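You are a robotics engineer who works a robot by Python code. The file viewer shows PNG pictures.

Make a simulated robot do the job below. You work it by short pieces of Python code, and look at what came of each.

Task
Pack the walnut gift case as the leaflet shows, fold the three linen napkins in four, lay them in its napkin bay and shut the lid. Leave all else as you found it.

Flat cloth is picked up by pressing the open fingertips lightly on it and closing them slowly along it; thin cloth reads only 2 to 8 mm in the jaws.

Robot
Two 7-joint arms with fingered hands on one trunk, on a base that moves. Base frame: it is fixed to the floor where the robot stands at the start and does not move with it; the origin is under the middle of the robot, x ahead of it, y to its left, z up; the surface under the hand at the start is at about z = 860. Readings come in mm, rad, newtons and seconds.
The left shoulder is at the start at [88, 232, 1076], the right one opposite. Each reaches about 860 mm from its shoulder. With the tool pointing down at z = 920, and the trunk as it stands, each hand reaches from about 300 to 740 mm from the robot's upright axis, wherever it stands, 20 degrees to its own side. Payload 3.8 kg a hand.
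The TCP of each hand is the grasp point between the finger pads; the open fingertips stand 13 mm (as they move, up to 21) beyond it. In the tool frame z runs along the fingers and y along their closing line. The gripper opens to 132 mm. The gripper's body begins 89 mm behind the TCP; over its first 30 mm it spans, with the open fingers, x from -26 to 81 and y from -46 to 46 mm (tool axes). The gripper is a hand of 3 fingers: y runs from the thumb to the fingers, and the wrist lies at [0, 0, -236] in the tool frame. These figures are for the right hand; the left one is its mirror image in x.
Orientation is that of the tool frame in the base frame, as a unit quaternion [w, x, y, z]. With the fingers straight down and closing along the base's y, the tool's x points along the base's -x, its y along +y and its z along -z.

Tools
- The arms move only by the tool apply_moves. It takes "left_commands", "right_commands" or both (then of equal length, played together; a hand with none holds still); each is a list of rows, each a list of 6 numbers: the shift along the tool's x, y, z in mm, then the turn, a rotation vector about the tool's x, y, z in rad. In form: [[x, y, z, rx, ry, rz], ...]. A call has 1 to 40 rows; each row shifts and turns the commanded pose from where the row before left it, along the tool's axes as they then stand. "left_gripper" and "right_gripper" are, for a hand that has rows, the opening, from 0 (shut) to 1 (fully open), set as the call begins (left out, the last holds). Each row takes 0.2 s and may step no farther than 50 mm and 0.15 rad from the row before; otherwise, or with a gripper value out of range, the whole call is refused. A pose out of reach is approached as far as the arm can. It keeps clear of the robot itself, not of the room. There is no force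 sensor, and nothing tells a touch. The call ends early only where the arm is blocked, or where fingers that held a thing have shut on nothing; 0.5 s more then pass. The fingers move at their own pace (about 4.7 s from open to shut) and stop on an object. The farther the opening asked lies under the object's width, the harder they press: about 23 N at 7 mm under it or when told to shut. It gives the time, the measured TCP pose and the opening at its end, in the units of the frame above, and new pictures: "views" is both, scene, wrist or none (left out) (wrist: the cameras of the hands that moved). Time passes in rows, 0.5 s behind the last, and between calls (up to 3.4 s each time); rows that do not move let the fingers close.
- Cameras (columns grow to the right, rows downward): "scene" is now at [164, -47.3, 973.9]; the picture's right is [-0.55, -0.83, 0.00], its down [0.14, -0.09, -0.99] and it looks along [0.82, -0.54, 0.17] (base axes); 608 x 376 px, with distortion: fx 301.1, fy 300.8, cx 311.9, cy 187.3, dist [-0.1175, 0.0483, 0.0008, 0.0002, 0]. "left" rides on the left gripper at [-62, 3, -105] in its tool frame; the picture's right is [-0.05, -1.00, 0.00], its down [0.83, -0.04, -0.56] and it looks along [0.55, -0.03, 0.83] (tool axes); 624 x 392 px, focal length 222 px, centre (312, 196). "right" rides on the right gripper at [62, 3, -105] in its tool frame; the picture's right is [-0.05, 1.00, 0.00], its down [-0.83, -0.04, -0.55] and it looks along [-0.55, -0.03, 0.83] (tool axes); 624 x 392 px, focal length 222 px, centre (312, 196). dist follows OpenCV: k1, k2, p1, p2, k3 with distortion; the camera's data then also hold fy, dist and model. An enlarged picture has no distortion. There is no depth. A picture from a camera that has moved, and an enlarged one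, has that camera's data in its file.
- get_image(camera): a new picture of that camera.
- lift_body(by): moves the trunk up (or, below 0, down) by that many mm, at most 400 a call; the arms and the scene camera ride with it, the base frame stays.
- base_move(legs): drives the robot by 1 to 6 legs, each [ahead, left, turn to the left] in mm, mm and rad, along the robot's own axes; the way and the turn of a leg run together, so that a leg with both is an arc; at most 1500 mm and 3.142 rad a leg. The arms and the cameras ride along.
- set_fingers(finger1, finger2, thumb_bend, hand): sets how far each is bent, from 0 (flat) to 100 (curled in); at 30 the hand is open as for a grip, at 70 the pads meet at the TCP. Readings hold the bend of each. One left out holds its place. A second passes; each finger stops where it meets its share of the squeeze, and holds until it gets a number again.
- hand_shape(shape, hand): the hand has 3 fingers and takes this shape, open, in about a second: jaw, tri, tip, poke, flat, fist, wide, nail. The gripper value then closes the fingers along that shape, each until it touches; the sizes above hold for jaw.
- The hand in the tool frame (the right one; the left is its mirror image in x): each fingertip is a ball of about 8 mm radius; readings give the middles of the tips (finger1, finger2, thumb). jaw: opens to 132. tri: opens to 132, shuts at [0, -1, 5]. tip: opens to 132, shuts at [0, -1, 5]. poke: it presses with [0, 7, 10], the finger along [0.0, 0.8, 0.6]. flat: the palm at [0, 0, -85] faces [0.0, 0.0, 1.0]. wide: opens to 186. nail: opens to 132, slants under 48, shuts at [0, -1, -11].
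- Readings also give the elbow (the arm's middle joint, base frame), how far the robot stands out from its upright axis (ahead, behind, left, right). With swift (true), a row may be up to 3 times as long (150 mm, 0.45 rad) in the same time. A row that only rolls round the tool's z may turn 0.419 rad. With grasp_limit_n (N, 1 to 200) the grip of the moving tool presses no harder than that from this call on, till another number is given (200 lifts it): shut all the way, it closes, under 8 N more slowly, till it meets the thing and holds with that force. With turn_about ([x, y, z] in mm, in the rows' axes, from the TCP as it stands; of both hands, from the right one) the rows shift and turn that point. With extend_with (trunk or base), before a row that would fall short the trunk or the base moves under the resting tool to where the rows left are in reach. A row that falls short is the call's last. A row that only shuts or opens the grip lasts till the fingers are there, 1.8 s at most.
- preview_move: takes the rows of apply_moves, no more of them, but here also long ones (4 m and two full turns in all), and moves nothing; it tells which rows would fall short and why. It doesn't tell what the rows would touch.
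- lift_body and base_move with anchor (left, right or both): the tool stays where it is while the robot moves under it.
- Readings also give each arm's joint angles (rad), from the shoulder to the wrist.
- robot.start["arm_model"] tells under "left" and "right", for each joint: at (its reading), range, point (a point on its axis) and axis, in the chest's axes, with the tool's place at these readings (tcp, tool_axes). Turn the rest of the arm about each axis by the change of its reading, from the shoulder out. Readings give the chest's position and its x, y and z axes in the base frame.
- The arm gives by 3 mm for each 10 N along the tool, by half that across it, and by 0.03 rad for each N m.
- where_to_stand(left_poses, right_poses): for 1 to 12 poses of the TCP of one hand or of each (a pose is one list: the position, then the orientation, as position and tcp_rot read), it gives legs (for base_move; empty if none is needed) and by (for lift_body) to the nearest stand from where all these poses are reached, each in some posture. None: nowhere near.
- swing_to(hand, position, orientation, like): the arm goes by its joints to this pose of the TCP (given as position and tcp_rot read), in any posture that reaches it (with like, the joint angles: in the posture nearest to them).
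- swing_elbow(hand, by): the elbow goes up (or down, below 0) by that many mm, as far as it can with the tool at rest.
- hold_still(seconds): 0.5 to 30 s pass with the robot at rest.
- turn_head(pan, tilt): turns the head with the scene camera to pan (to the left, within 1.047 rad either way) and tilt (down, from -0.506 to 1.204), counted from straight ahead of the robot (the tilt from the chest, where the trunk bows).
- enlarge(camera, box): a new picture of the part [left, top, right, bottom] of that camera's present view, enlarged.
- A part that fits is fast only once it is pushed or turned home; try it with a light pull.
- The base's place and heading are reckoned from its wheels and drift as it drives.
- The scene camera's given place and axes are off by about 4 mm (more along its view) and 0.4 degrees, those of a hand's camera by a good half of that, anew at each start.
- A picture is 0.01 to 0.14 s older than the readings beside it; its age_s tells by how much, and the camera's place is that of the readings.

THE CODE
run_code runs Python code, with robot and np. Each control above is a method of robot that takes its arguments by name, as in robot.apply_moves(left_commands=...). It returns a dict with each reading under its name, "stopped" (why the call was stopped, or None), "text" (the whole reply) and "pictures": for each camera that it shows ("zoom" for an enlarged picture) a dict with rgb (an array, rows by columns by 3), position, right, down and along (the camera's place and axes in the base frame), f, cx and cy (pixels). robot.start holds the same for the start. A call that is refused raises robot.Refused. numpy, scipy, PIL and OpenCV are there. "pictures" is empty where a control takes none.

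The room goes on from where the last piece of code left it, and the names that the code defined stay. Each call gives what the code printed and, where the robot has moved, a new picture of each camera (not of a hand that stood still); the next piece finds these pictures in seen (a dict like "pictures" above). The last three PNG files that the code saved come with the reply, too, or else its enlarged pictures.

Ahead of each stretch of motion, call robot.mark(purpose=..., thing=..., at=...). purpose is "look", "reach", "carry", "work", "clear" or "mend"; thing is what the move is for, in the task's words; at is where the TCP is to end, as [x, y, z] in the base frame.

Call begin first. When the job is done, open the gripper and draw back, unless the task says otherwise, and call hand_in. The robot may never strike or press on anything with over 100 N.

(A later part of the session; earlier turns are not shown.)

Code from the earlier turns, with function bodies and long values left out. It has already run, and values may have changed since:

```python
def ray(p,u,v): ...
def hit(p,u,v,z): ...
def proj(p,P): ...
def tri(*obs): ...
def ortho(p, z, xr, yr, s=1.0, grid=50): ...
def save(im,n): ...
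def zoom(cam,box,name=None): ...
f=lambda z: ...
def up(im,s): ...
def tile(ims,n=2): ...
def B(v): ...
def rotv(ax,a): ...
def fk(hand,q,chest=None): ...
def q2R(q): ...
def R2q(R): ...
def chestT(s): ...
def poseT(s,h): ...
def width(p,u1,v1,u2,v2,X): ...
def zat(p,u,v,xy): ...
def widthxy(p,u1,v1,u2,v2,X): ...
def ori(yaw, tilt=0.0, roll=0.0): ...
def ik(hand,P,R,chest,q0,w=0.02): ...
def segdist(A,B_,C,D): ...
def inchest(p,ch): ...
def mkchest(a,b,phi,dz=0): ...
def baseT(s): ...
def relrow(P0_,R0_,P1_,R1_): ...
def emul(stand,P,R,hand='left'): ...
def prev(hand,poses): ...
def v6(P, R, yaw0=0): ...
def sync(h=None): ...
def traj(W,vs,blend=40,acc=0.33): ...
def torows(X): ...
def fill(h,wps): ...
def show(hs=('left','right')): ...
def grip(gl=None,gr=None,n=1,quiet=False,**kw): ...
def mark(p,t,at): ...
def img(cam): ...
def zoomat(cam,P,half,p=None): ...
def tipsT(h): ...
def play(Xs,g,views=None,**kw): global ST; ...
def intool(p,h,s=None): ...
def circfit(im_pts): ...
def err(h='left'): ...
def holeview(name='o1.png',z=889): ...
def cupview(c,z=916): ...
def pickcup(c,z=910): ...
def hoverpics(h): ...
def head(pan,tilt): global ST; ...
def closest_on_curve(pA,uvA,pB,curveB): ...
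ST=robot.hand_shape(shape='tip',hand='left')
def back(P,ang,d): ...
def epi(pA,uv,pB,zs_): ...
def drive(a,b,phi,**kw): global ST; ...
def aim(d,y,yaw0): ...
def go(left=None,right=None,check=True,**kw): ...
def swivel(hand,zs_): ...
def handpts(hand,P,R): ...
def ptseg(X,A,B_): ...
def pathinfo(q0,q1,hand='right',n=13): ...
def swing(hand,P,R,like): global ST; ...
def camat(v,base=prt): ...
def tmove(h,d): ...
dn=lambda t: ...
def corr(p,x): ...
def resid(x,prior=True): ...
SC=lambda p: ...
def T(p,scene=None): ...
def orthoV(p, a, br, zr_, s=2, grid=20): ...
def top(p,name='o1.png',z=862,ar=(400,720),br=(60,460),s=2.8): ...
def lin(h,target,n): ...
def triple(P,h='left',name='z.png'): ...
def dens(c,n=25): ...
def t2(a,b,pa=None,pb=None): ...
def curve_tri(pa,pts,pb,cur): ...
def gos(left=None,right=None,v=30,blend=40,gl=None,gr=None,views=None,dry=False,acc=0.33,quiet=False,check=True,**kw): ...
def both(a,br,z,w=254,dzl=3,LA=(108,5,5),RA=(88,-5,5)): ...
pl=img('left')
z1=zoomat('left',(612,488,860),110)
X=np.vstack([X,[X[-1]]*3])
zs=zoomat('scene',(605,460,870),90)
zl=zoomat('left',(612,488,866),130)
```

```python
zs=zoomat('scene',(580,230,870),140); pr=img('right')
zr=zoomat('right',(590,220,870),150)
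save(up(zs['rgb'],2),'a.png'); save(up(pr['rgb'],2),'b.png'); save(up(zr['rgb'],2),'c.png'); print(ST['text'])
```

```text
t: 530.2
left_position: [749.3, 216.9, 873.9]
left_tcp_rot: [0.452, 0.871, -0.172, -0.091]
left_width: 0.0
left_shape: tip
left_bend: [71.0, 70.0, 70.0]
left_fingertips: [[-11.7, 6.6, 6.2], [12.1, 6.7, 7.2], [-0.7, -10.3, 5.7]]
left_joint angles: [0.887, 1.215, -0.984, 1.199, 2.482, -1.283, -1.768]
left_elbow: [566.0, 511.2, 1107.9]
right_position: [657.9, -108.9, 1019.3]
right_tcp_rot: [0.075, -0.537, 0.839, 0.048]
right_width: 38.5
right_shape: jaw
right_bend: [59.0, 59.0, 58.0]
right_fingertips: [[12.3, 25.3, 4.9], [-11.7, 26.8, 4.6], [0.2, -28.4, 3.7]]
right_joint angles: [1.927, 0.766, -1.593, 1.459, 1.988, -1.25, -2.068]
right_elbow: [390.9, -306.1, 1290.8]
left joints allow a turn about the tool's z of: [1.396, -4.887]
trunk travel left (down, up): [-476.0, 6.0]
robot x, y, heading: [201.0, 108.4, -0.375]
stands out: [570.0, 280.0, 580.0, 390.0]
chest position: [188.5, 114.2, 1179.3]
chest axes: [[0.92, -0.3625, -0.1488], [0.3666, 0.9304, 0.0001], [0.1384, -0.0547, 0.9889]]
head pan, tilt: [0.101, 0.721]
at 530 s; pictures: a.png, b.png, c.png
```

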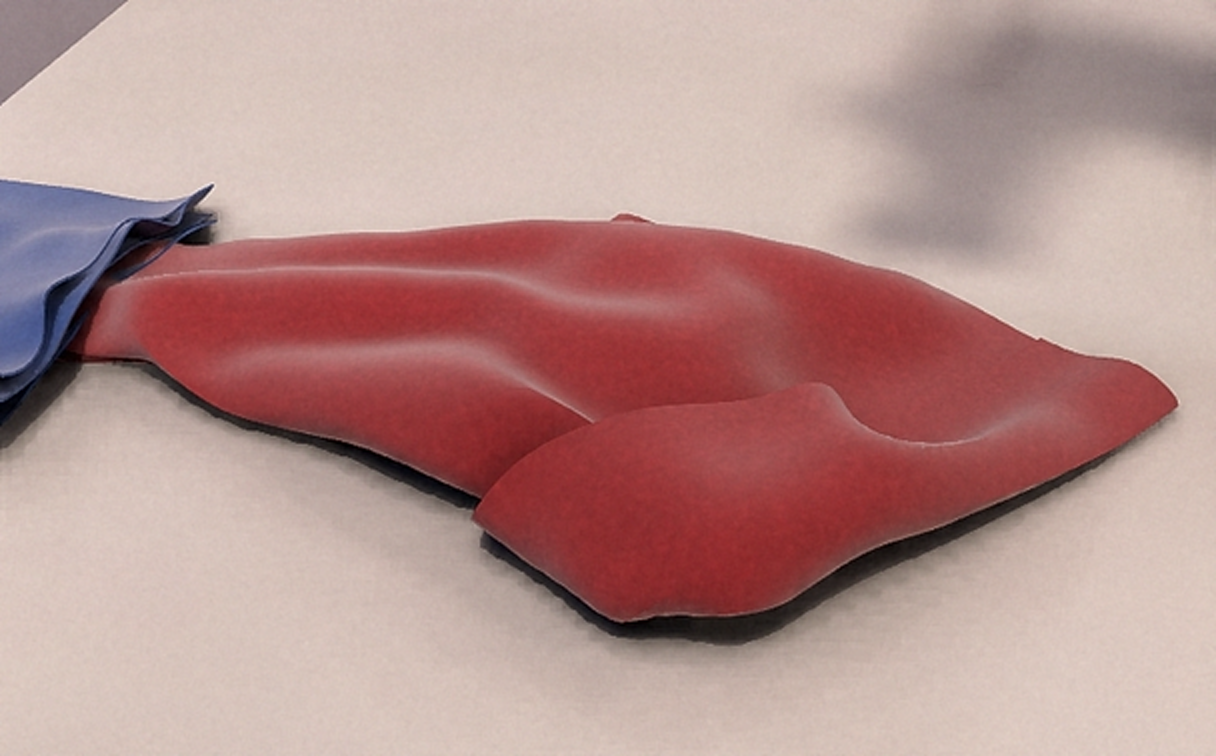

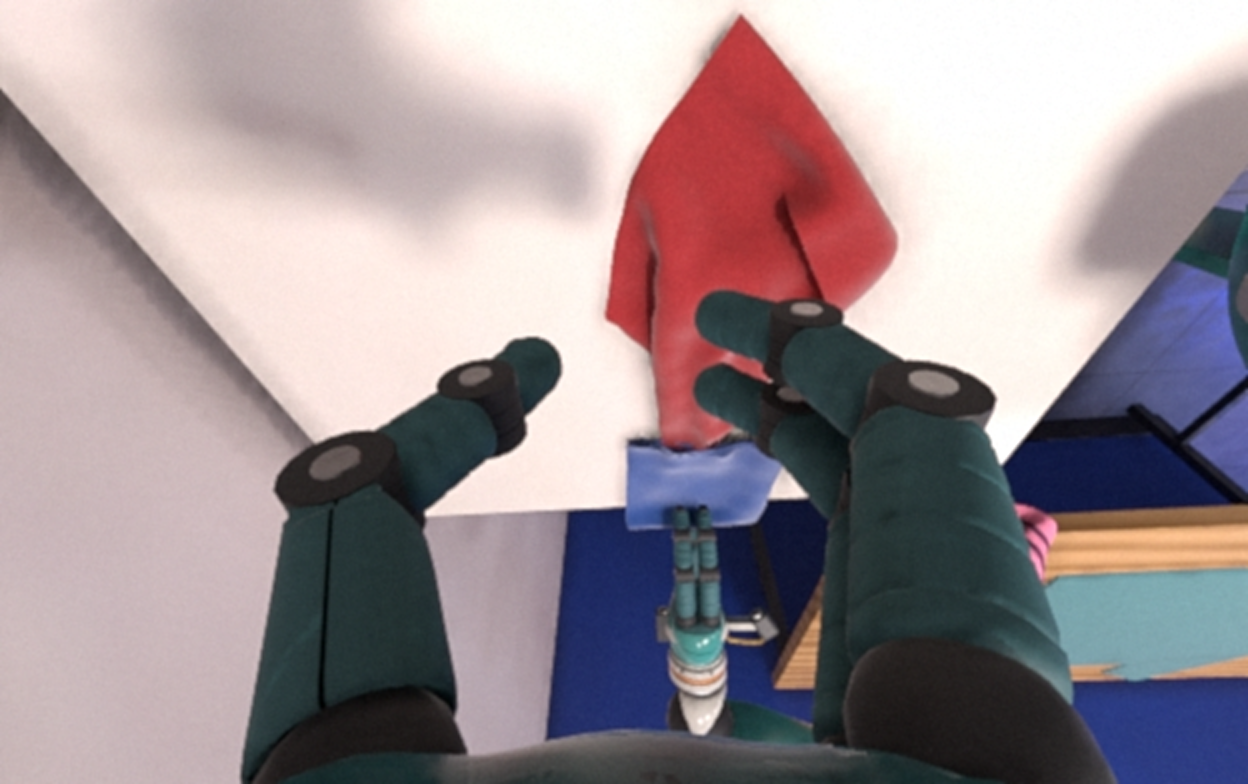

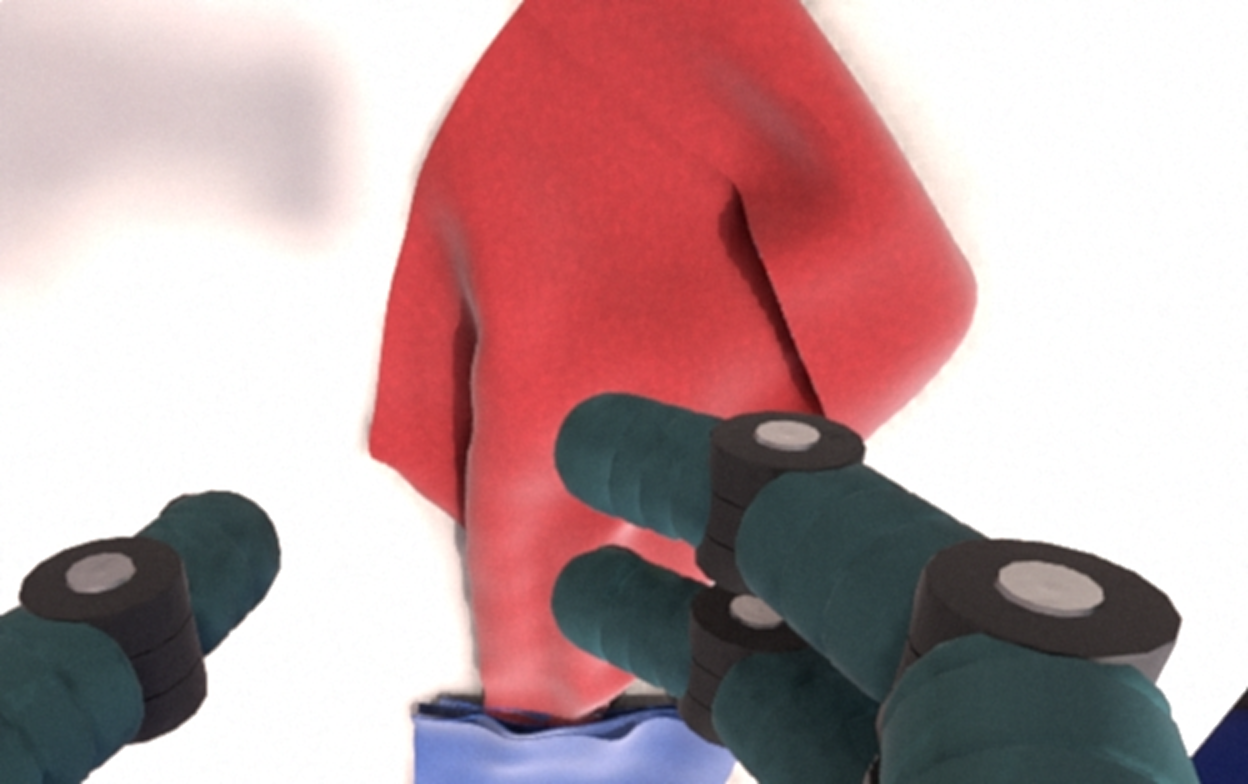

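```python
L=[(610,468,950,180,0,-50),(598,395,1040,190,0,-45),(550,250,1180,222,0,-45),(500,90,1278,255,0,-45)]
R=[(660,145,1030,88,-10,0),(685,135,1050,88,-10,0),(700,130,1060,88,-10,0),(700,130,1060,88,-10,0)]
Xs=gos(left=L,right=R,v=[20,28,34,30],blend=60,dry=True)
q=np.array(ST['left_joint angles']); ch=chestT(ST)
for x in Xs['left'][::3]:
    q,e,er=ik('left',x[:3],ori(*x[3:]),ch,q); J=fk('left',q,ch)[2]; print(x.round(0),q.round(2),round(e,1),J[3].round(0),J[5].round(0))
```

```text
23 rows: every row is in reach
left 
[612. 486. 874. 180.   0. -55.] [ 0.89  1.21 -0.98  1.19  2.48 -1.28 -1.77] 0.0 [ 329.  687. 1107.] [ 612.  679. 1009.]
[611. 474. 917. 180.  -0. -52.] [ 0.94  1.3  -0.98  1.35  2.45 -1.24 -1.63] 0.0 [ 323.  697. 1138.] [ 610.  661. 1062.]
[606. 444. 979. 183.  -0. -48.] [ 1.04  1.42 -0.98  1.59  2.4  -1.14 -1.37] 0.0 [ 313.  707. 1178.] [ 596.  620. 1136.]
[ 595.  390. 1042.  192.   -0.  -46.] [ 1.19  1.5  -0.98  1.86  2.27 -0.98 -0.93] 0.0 [ 305.  709. 1216.] [ 561.  556. 1208.]
[ 575.  324. 1108.  206.   -0.  -45.] [ 1.4   1.53 -0.98  2.15  1.97 -0.86 -0.22] 0.0 [ 309.  702. 1250.] [ 502.  475. 1275.]
[ 552.  255. 1172.  221.   -0.  -45.] [ 1.69  1.36 -0.97  2.29  1.63 -1.03  0.59] 0.0 [ 357.  663. 1284.] [ 443.  382. 1339.]
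[ 529.  184. 1220.  236.   -0.  -45.] [ 2.02  1.06 -1.04  2.26  1.49 -1.32  1.18] 0.0 [ 411.  574. 1344.] [ 391.  278. 1388.]
[ 507.  113. 1264.  250.   -0.  -45.] [ 2.3   0.74 -1.12  2.03  1.52 -1.55  1.53] 0.0 [ 416.  460. 1408.] [ 350.  169. 1431.]
at 530 s; pictures: scene
```

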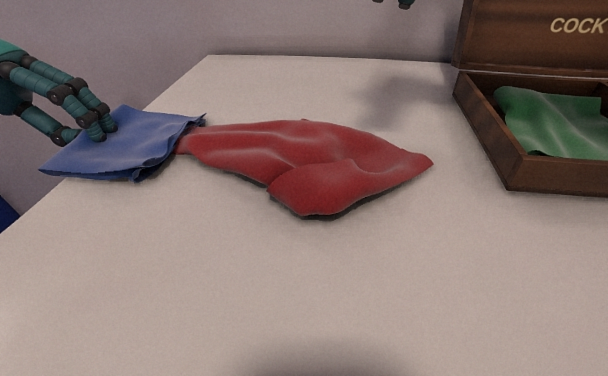

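```python
L=[(610,468,950,180,0,-50),(598,395,1040,190,0,-45),(540,255,1180,222,0,-45),(478,100,1278,255,0,-45)]
mark('carry','blue napkin',(662,297,895))
gos(left=L,right=R,v=[18,26,32,28],blend=60)
head(-0.4,0.45)
ps=img('scene'); pl=img('left'); pr=img('right')
save(up(ps['rgb'],2),'a.png'); save(up(pl['rgb'],2),'b.png'); save(up(pr['rgb'],2),'c.png')
```

```text
left at [ 477.6   99.6 1277.6  255.1   -0.1  -45.1] err [-0.4 -0.4 -0.4  0.1 -0.1 -0.1] w 0.0 q [ 2.43  0.68 -1.15  2.    1.6  -1.59  1.66] elbow [ 395.  431. 1436.] tips [[-11.8, 4.1, 6.1], [11.5, 4.6, 6.7], [1.0, -8.4, 3.7]]
right at [ 698.9  130.1 1059.6   87.7  -10.3   -0.1] err [-1.1  0.1 -0.4 -0.3 -0.3 -0.1] w 38.5 q [ 1.95  0.72 -1.57  1.18  2.05 -1.38 -2.27] elbow [ 480. -117. 1296.] tips [[12.3, 25.3, 4.9], [-11.7, 26.8, 4.6], [0.2, -28.4, 3.7]]
t 535.7 stopped None chest [ 131.  178. 1180.]
head [-0.4, 0.45] [ 333.45  146.95 1075.33] [ 0.83 -0.34 -0.44]
at 538 s; pictures: scene, right, left, a.png, b.png, c.png
```

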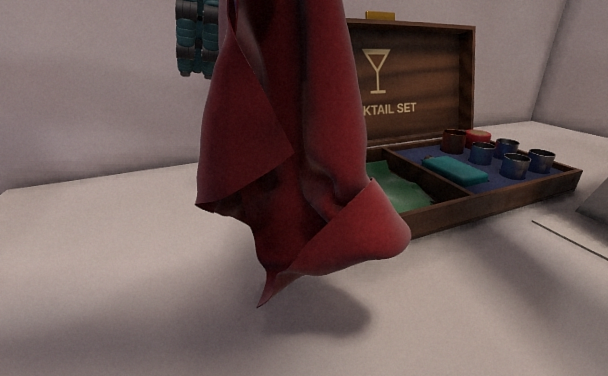

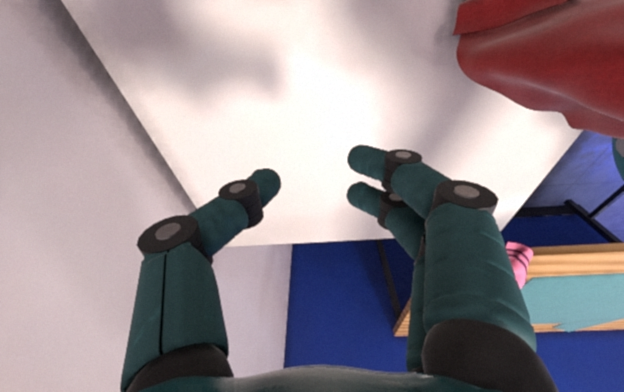

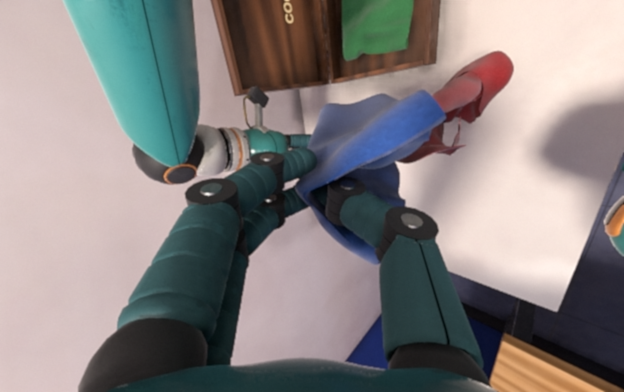

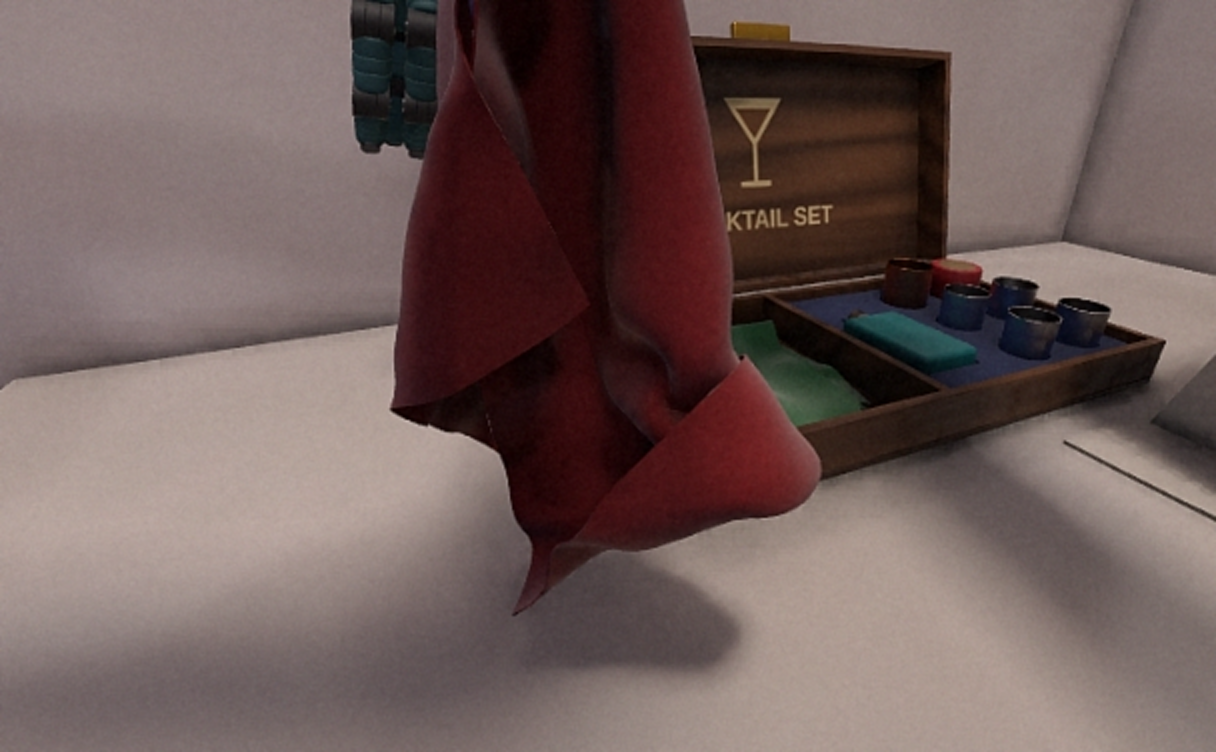

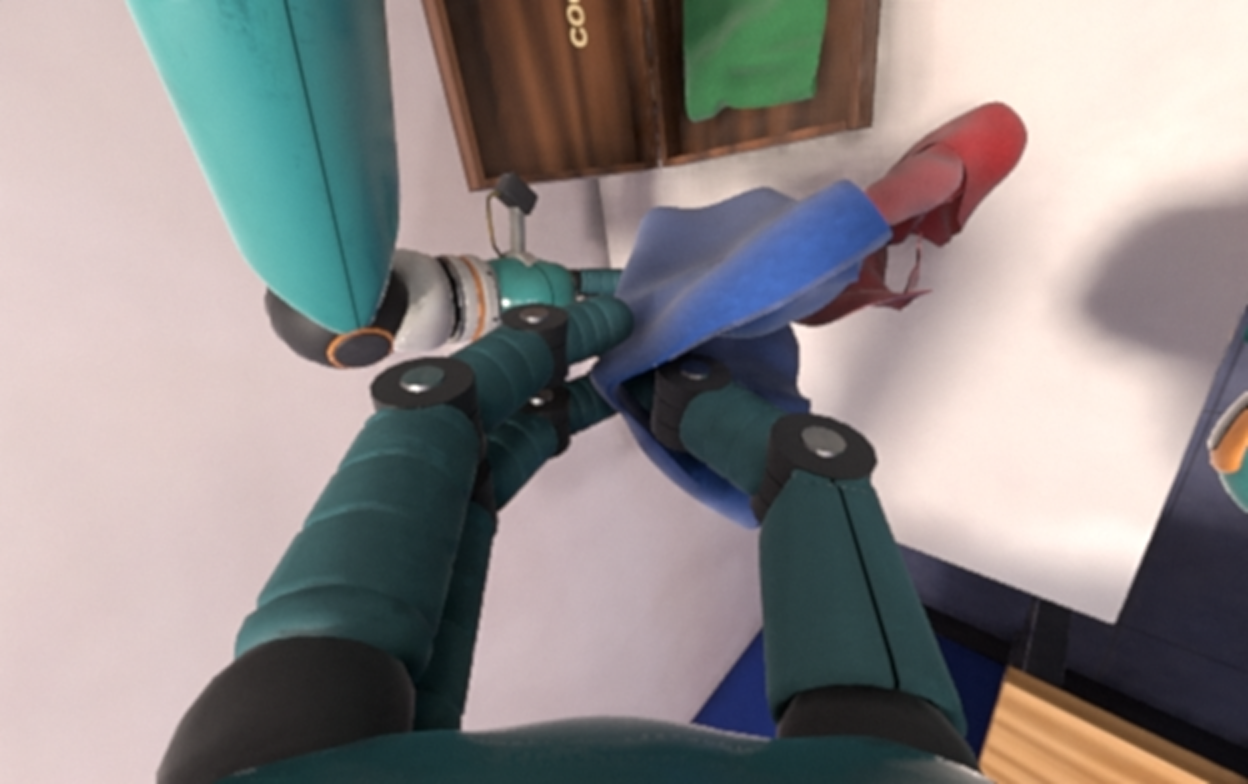

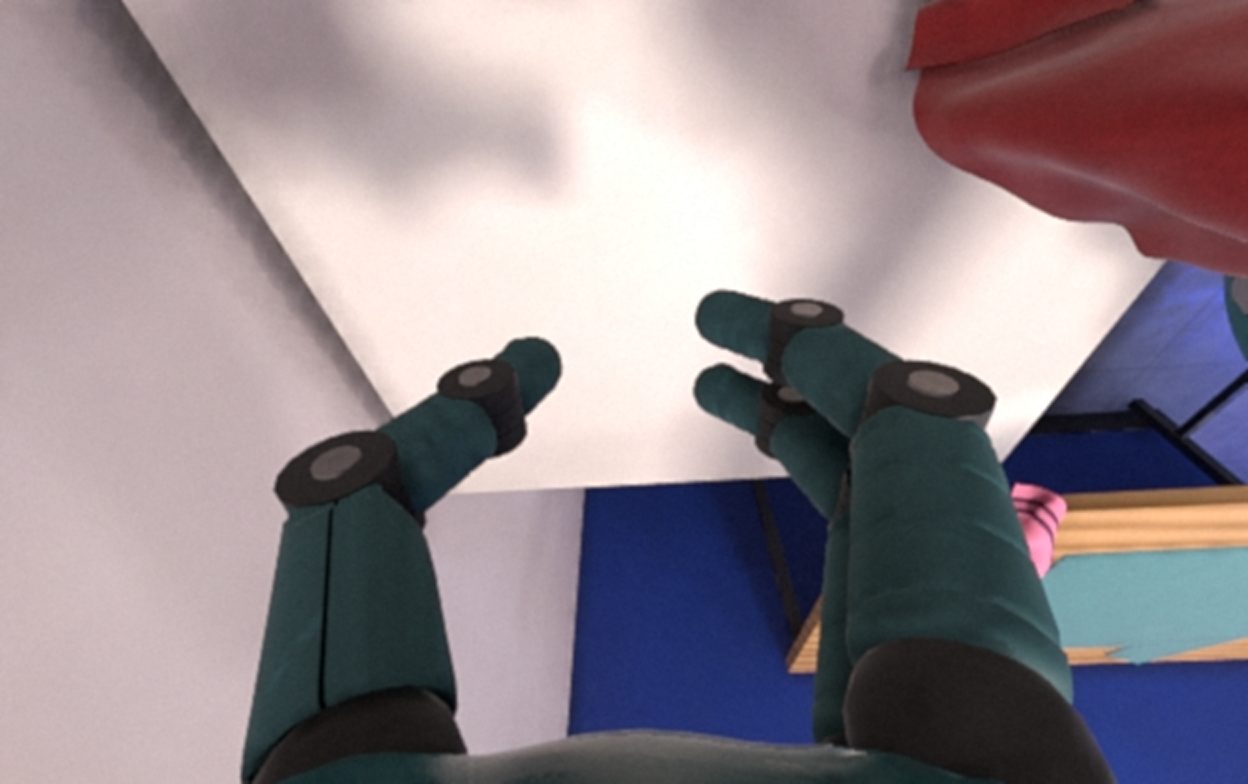

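```python
z1=T(zoom('scene',[240,150,440,320])); z2=T(zoom('left',[380,30,560,180])); z3=T(zoom('right',[430,0,624,150]))
def br(im,g=0.55): return (255*(im/255.)**g).astype(np.uint8)
save(up(br(z1['rgb']),2),'a.png'); save(up(br(z2['rgb'],.8),2),'b.png'); save(up(br(z3['rgb']),2),'c.png')
```

```text
at 538 s; pictures: a.png, b.png, c.png
```

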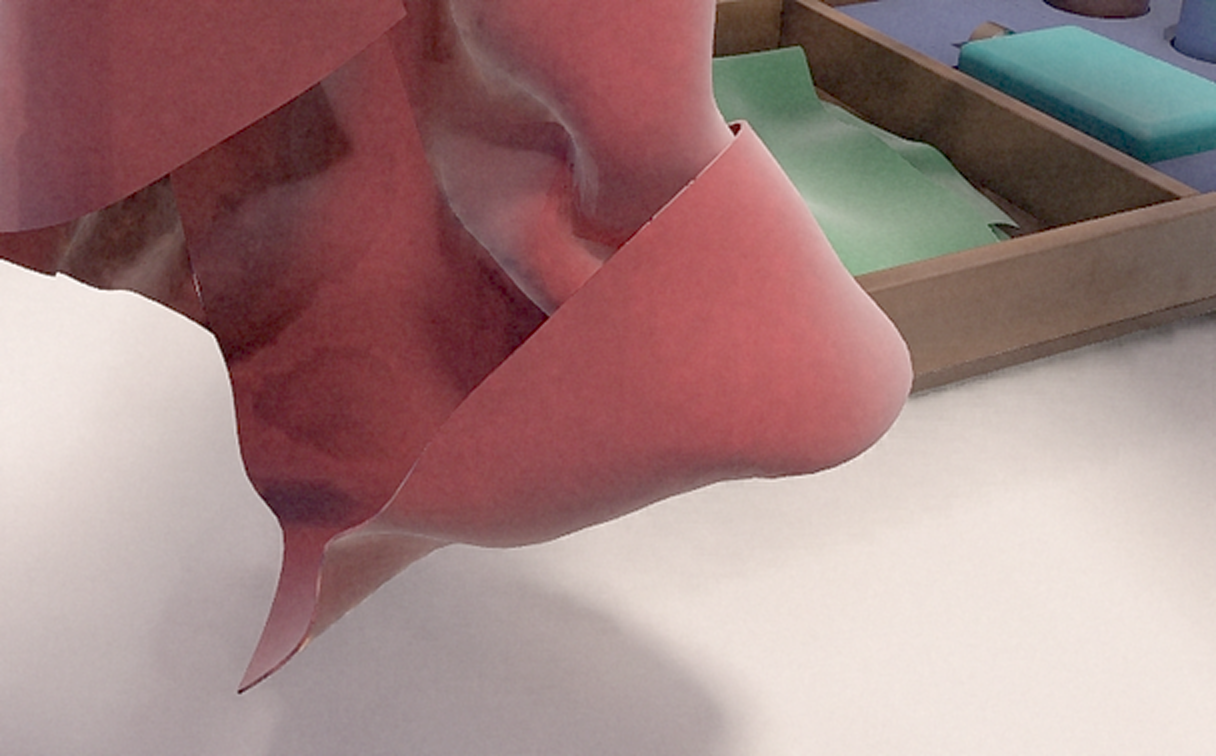

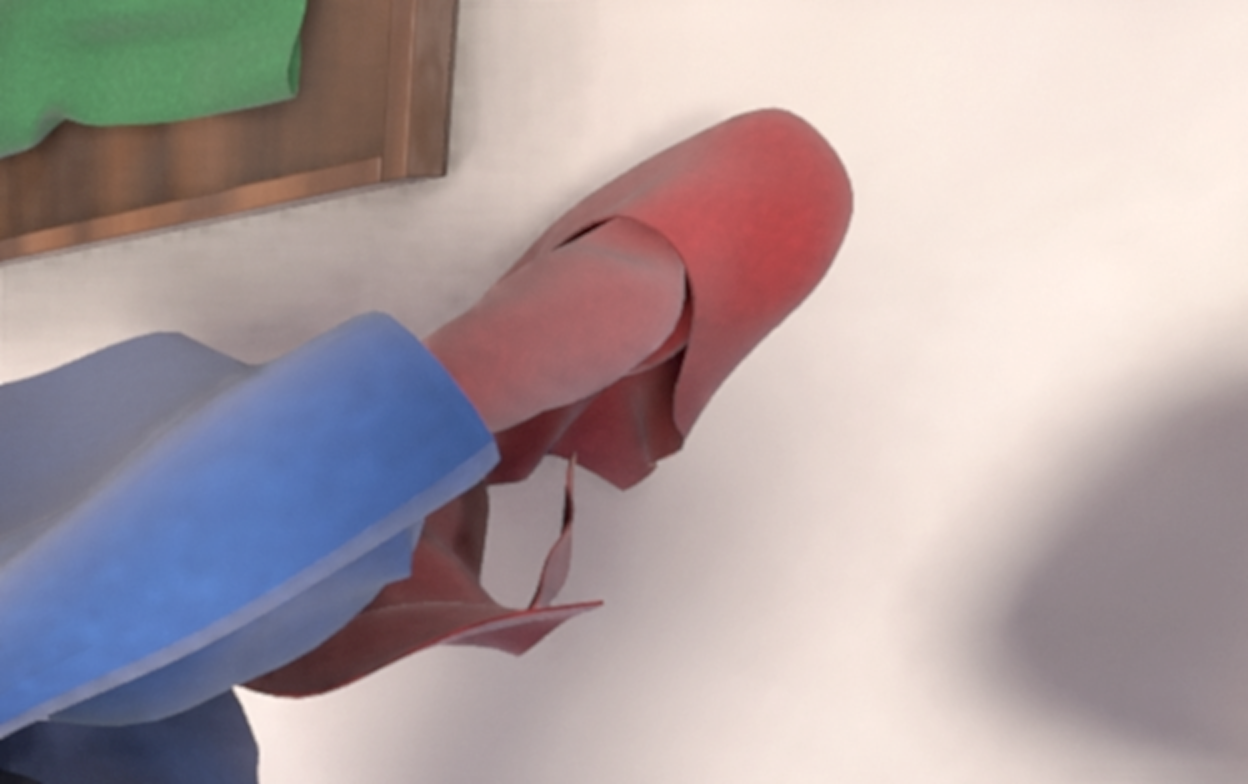

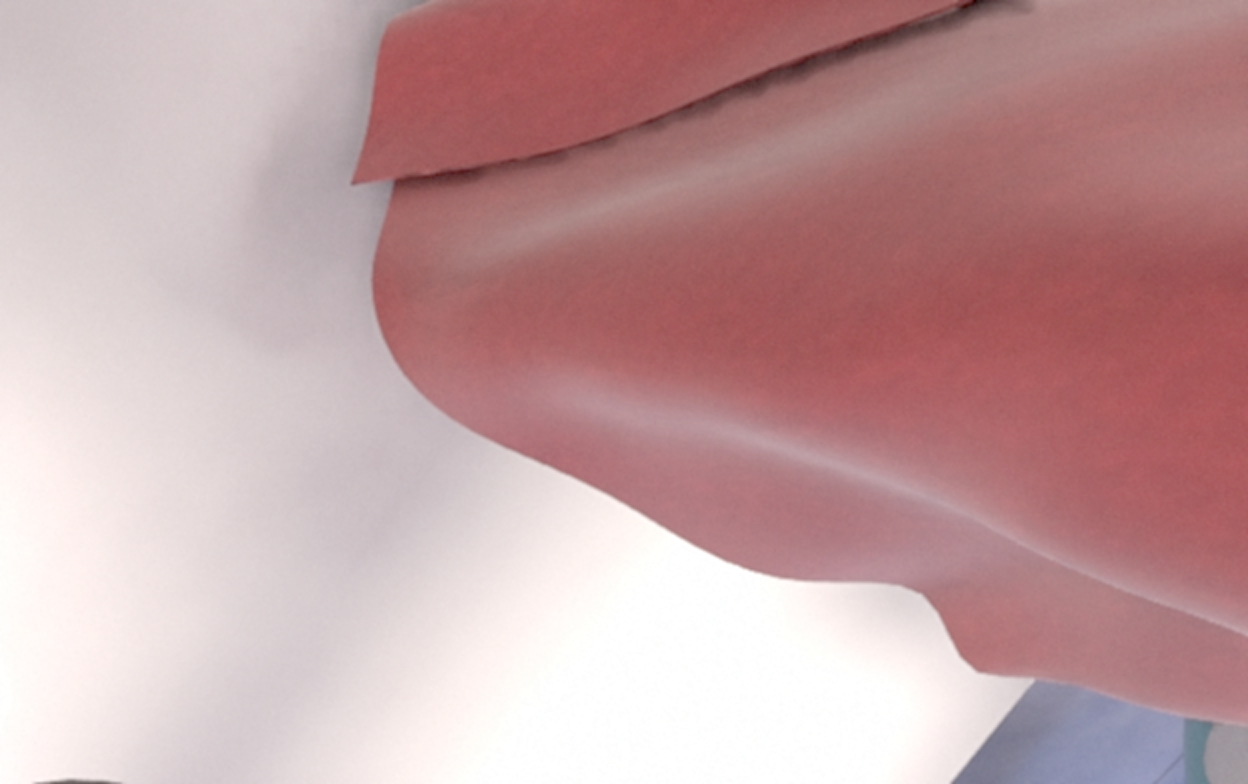

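```python
pl=img('left')
print('D',t2((240,692),(624,489),z1,z2),t2((240,692),(655,467),z1,z2), 'C',tri((ps,295,152),(z2,286,228)))
L=[(480,104,1236,258,0,-42),(495,190,1178,264,0,-32),(520,275,1085,270,0,-16),(538,298,1015,270,0,-3)]
gos(left=L,v=[16,22,24,20],blend=40)
head(0.3,0.62)
ps=img('scene'); pl=img('left'); pr=img('right')
save(up(br(ps['rgb'],.8),2),'a.png'); save(up(pl['rgb'],2),'b.png'); save(up(pr['rgb'],2),'c.png')
```

```text
D (array([489.49, 126.97, 905.54]), [0.3, 0.3]) (array([482.64, 123.87, 910.78]), [4.4, 4.4]) C (array([ 474.81,  100.32, 1023.87]), [0.9, 0.9])
left at [ 537.2  298.  1014.1  269.8    0.2   -3. ] err [-0.8  0.  -0.9 -0.2  0.2 -0. ] w 0.0 q [ 1.8   1.02 -1.39  2.04  1.74 -1.45  1.37] elbow [ 436.  581. 1277.] tips [[-11.8, 4.1, 6.1], [11.5, 4.6, 6.7], [1.0, -8.4, 3.7]]
t 541.6 stopped None chest [ 131.  177. 1179.]
head [0.3, 0.618] [ 332.27  206.12 1059.7 ] [ 0.77  0.25 -0.58]
at 544 s; pictures: scene, left, a.png, b.png, c.png
```

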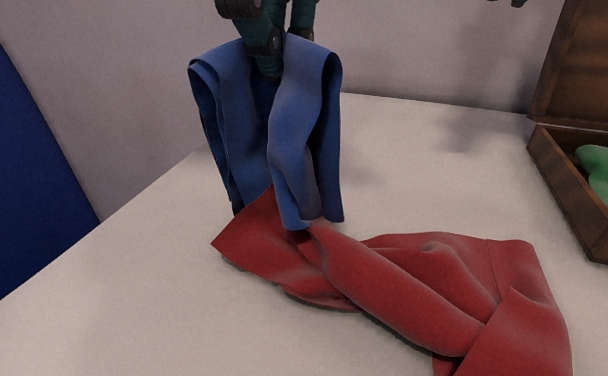

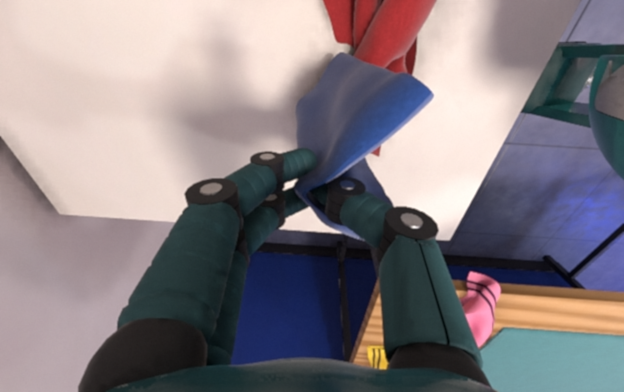

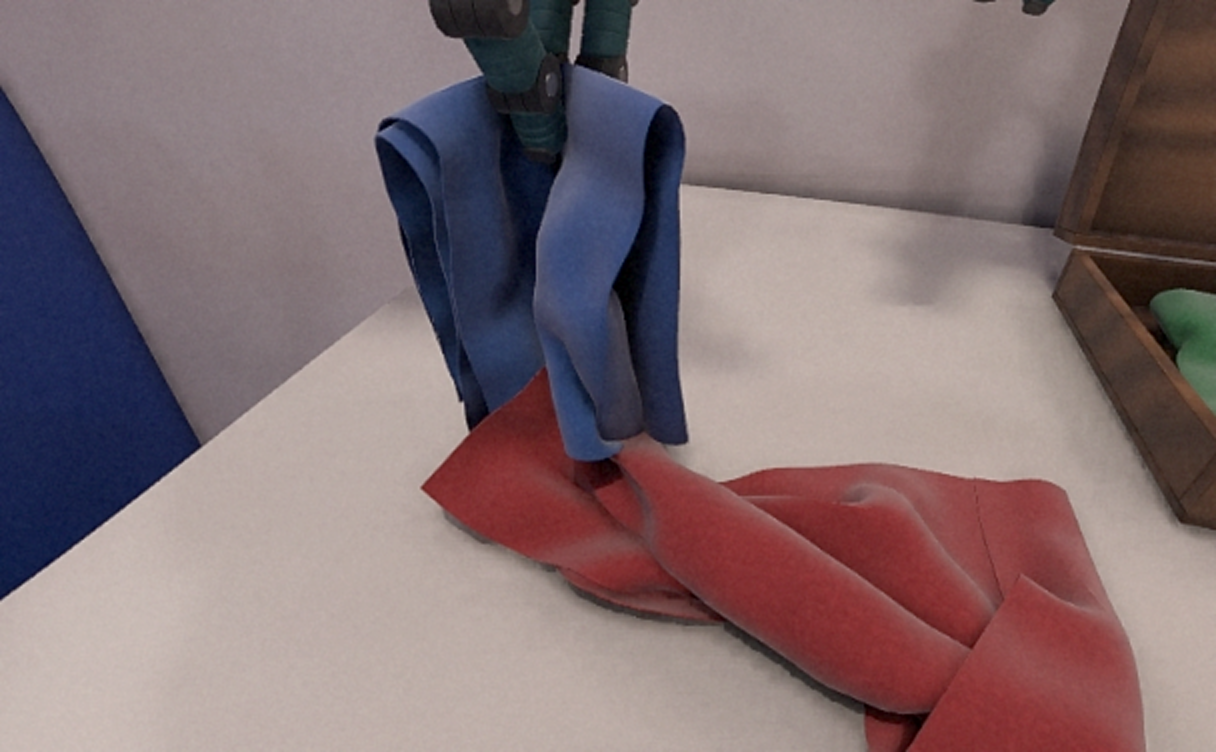

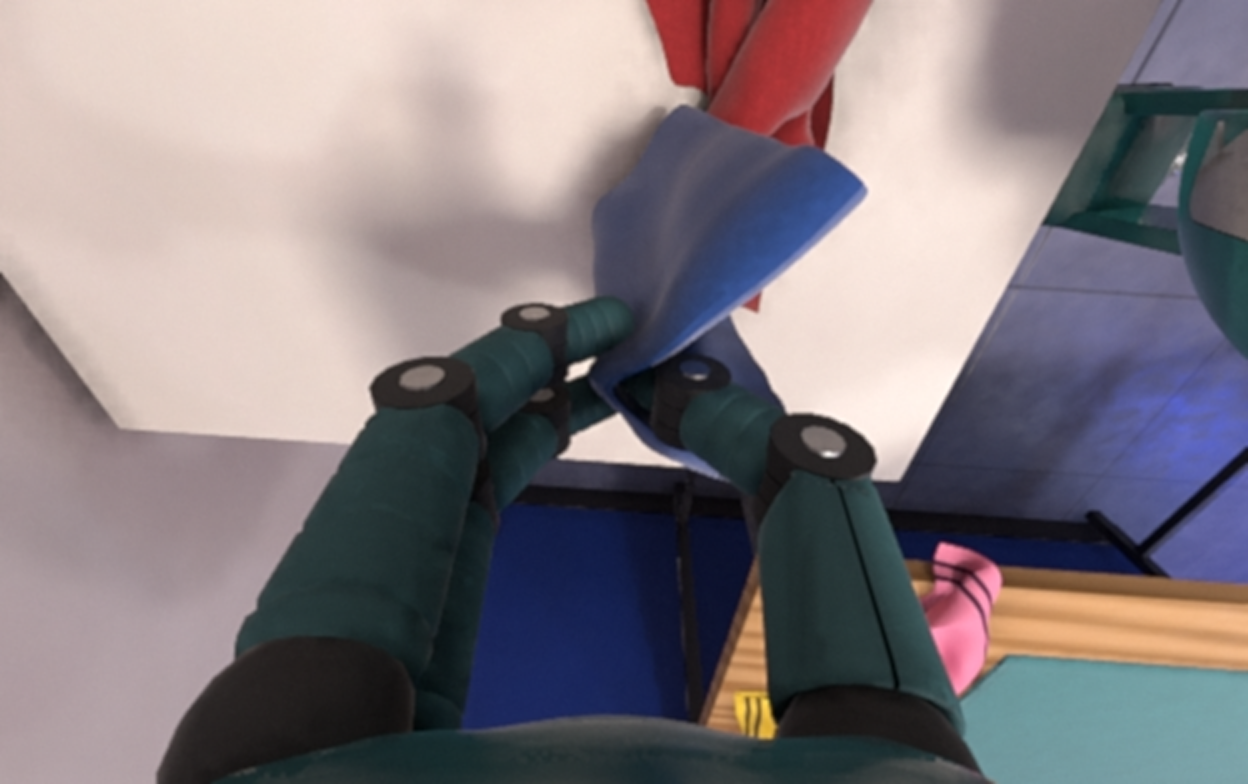

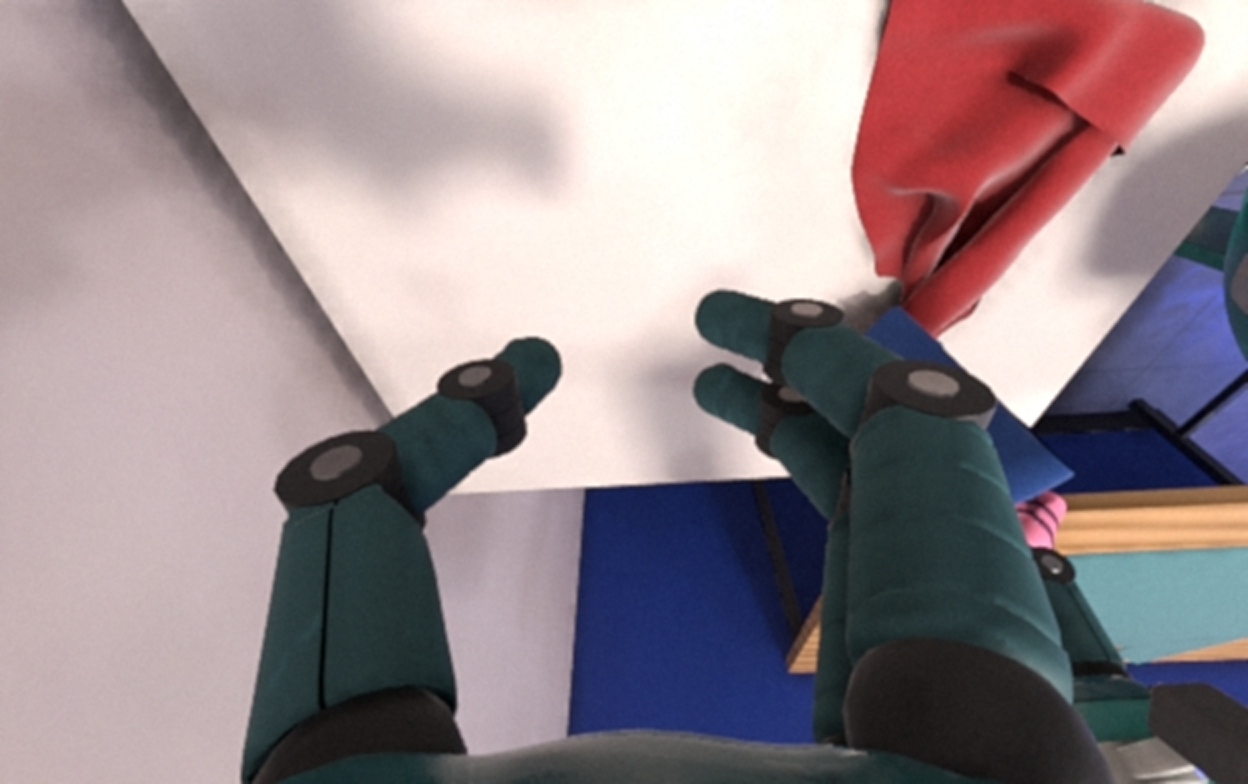

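```python
z1=T(zoom('scene',[120,120,400,293])); z2=T(zoom('scene',[180,160,370,278]))
save(up(br(z1['rgb'],.6),2),'a.png'); save(up(br(z2['rgb'],.6),2),'b.png')
print('C tip',tri((ps,211,244),(pl,380,155)))
print('right wing top',tri((ps,333,53),(pl,433,95)))
print('right wing bottom',tri((ps,344,221),(pl,341,53)), tri((ps,344,221),(pr,451,154)))
```

```text
C tip (array([467.07, 334.83, 883.38]), [1.6, 1.6])
right wing top (array([ 495.61,  248.26, 1027.21]), [1.0, 1.0])
right wing bottom (array([522.93, 240.07, 886.97]), [0.1, 0.1]) (array([515.29, 238.19, 893.55]), [0.5, 0.5])
at 548 s; pictures: a.png, b.png
```

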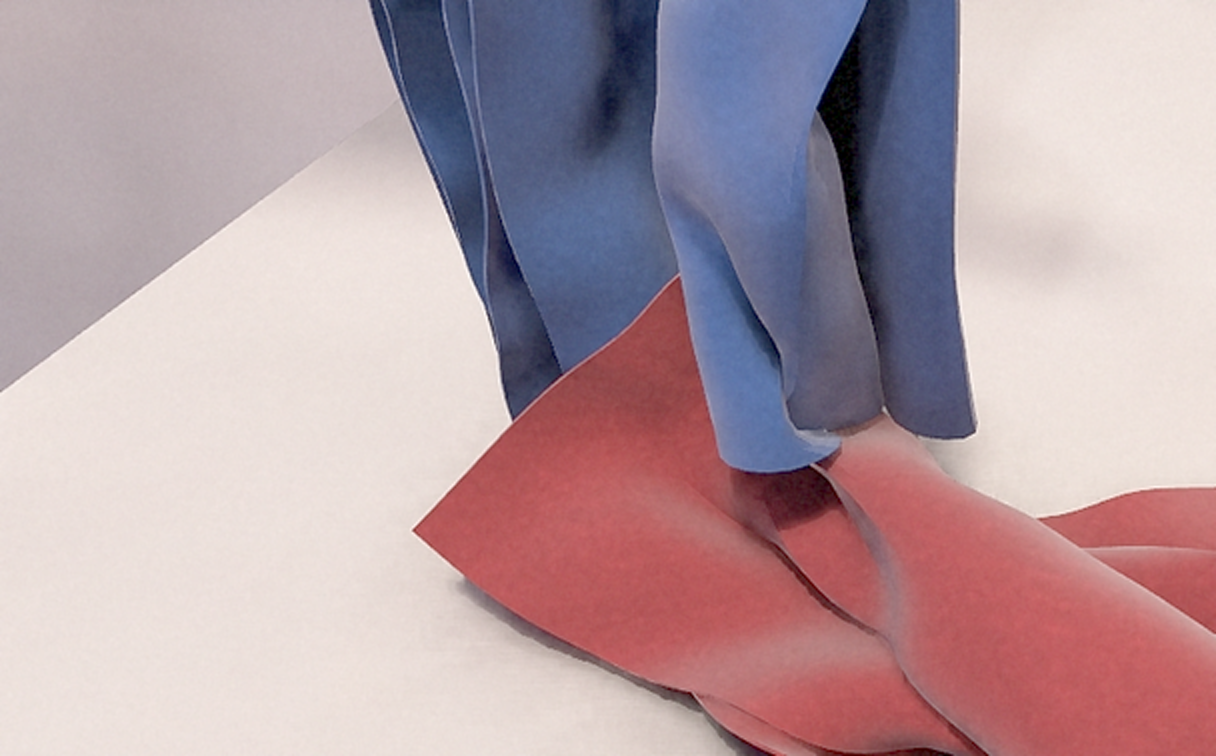

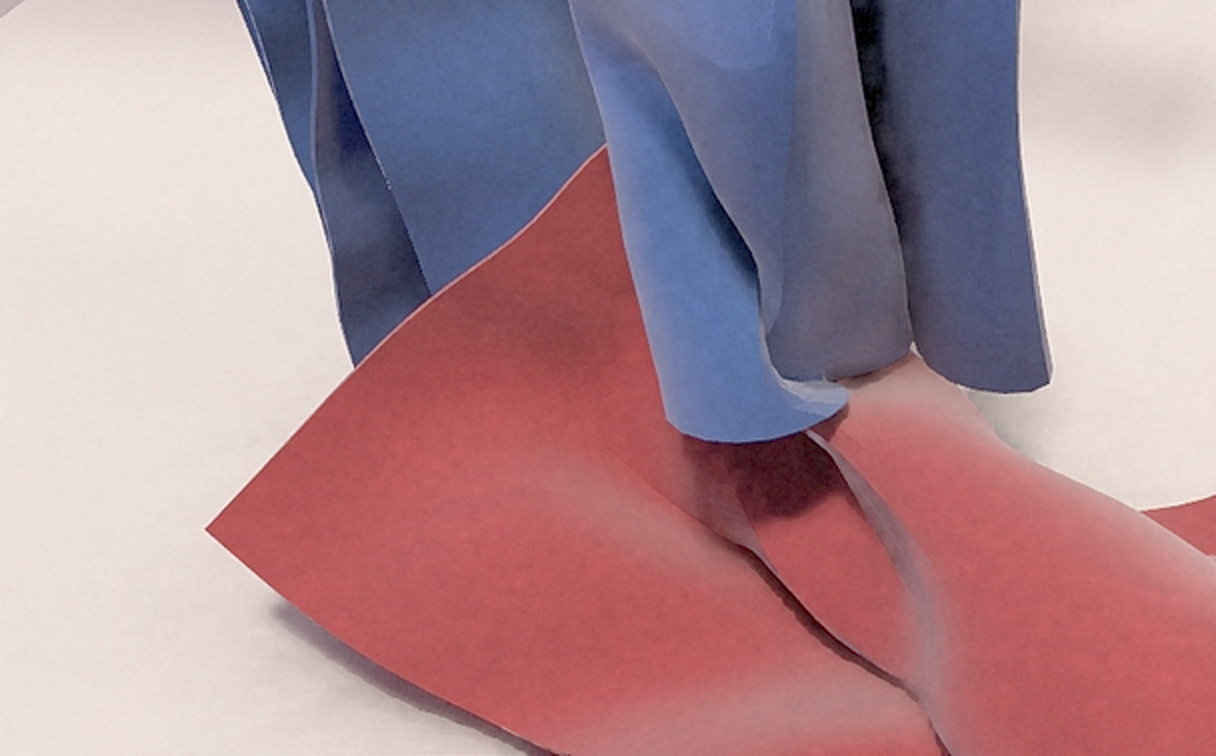

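```python
mark('carry','blue napkin',(645,298,893))
gos(left=[(540,298,992,270,0,2),(572,298,965,270,0,12),(622,298,925,270,0,21),(645,298,893,270,0,24)],v=[12,14,14,12],blend=20)
ps=img('scene'); pl=img('left'); pr=img('right'); z1=zoomat('scene',(580,300,880),150)
save(up(br(z1['rgb'],.7),2),'a.png'); save(up(pl['rgb'],2),'b.png'); save(up(pr['rgb'],2),'c.png')
```

```text
left at [643.8 297.9 892.1 269.9  -0.1  23.8] err [-1.2 -0.1 -0.9 -0.1 -0.1 -0.2] w 0.0 q [ 1.59  0.51 -1.48  0.87  1.92 -1.7   0.65] elbow [ 490.  453. 1167.] tips [[-11.8, 4.1, 6.1], [11.5, 4.6, 6.7], [-0.7, -6.0, 3.9]]
t 552.3 stopped None chest [ 130.  177. 1179.]
at 552 s; pictures: scene, left, a.png, b.png, c.png
```

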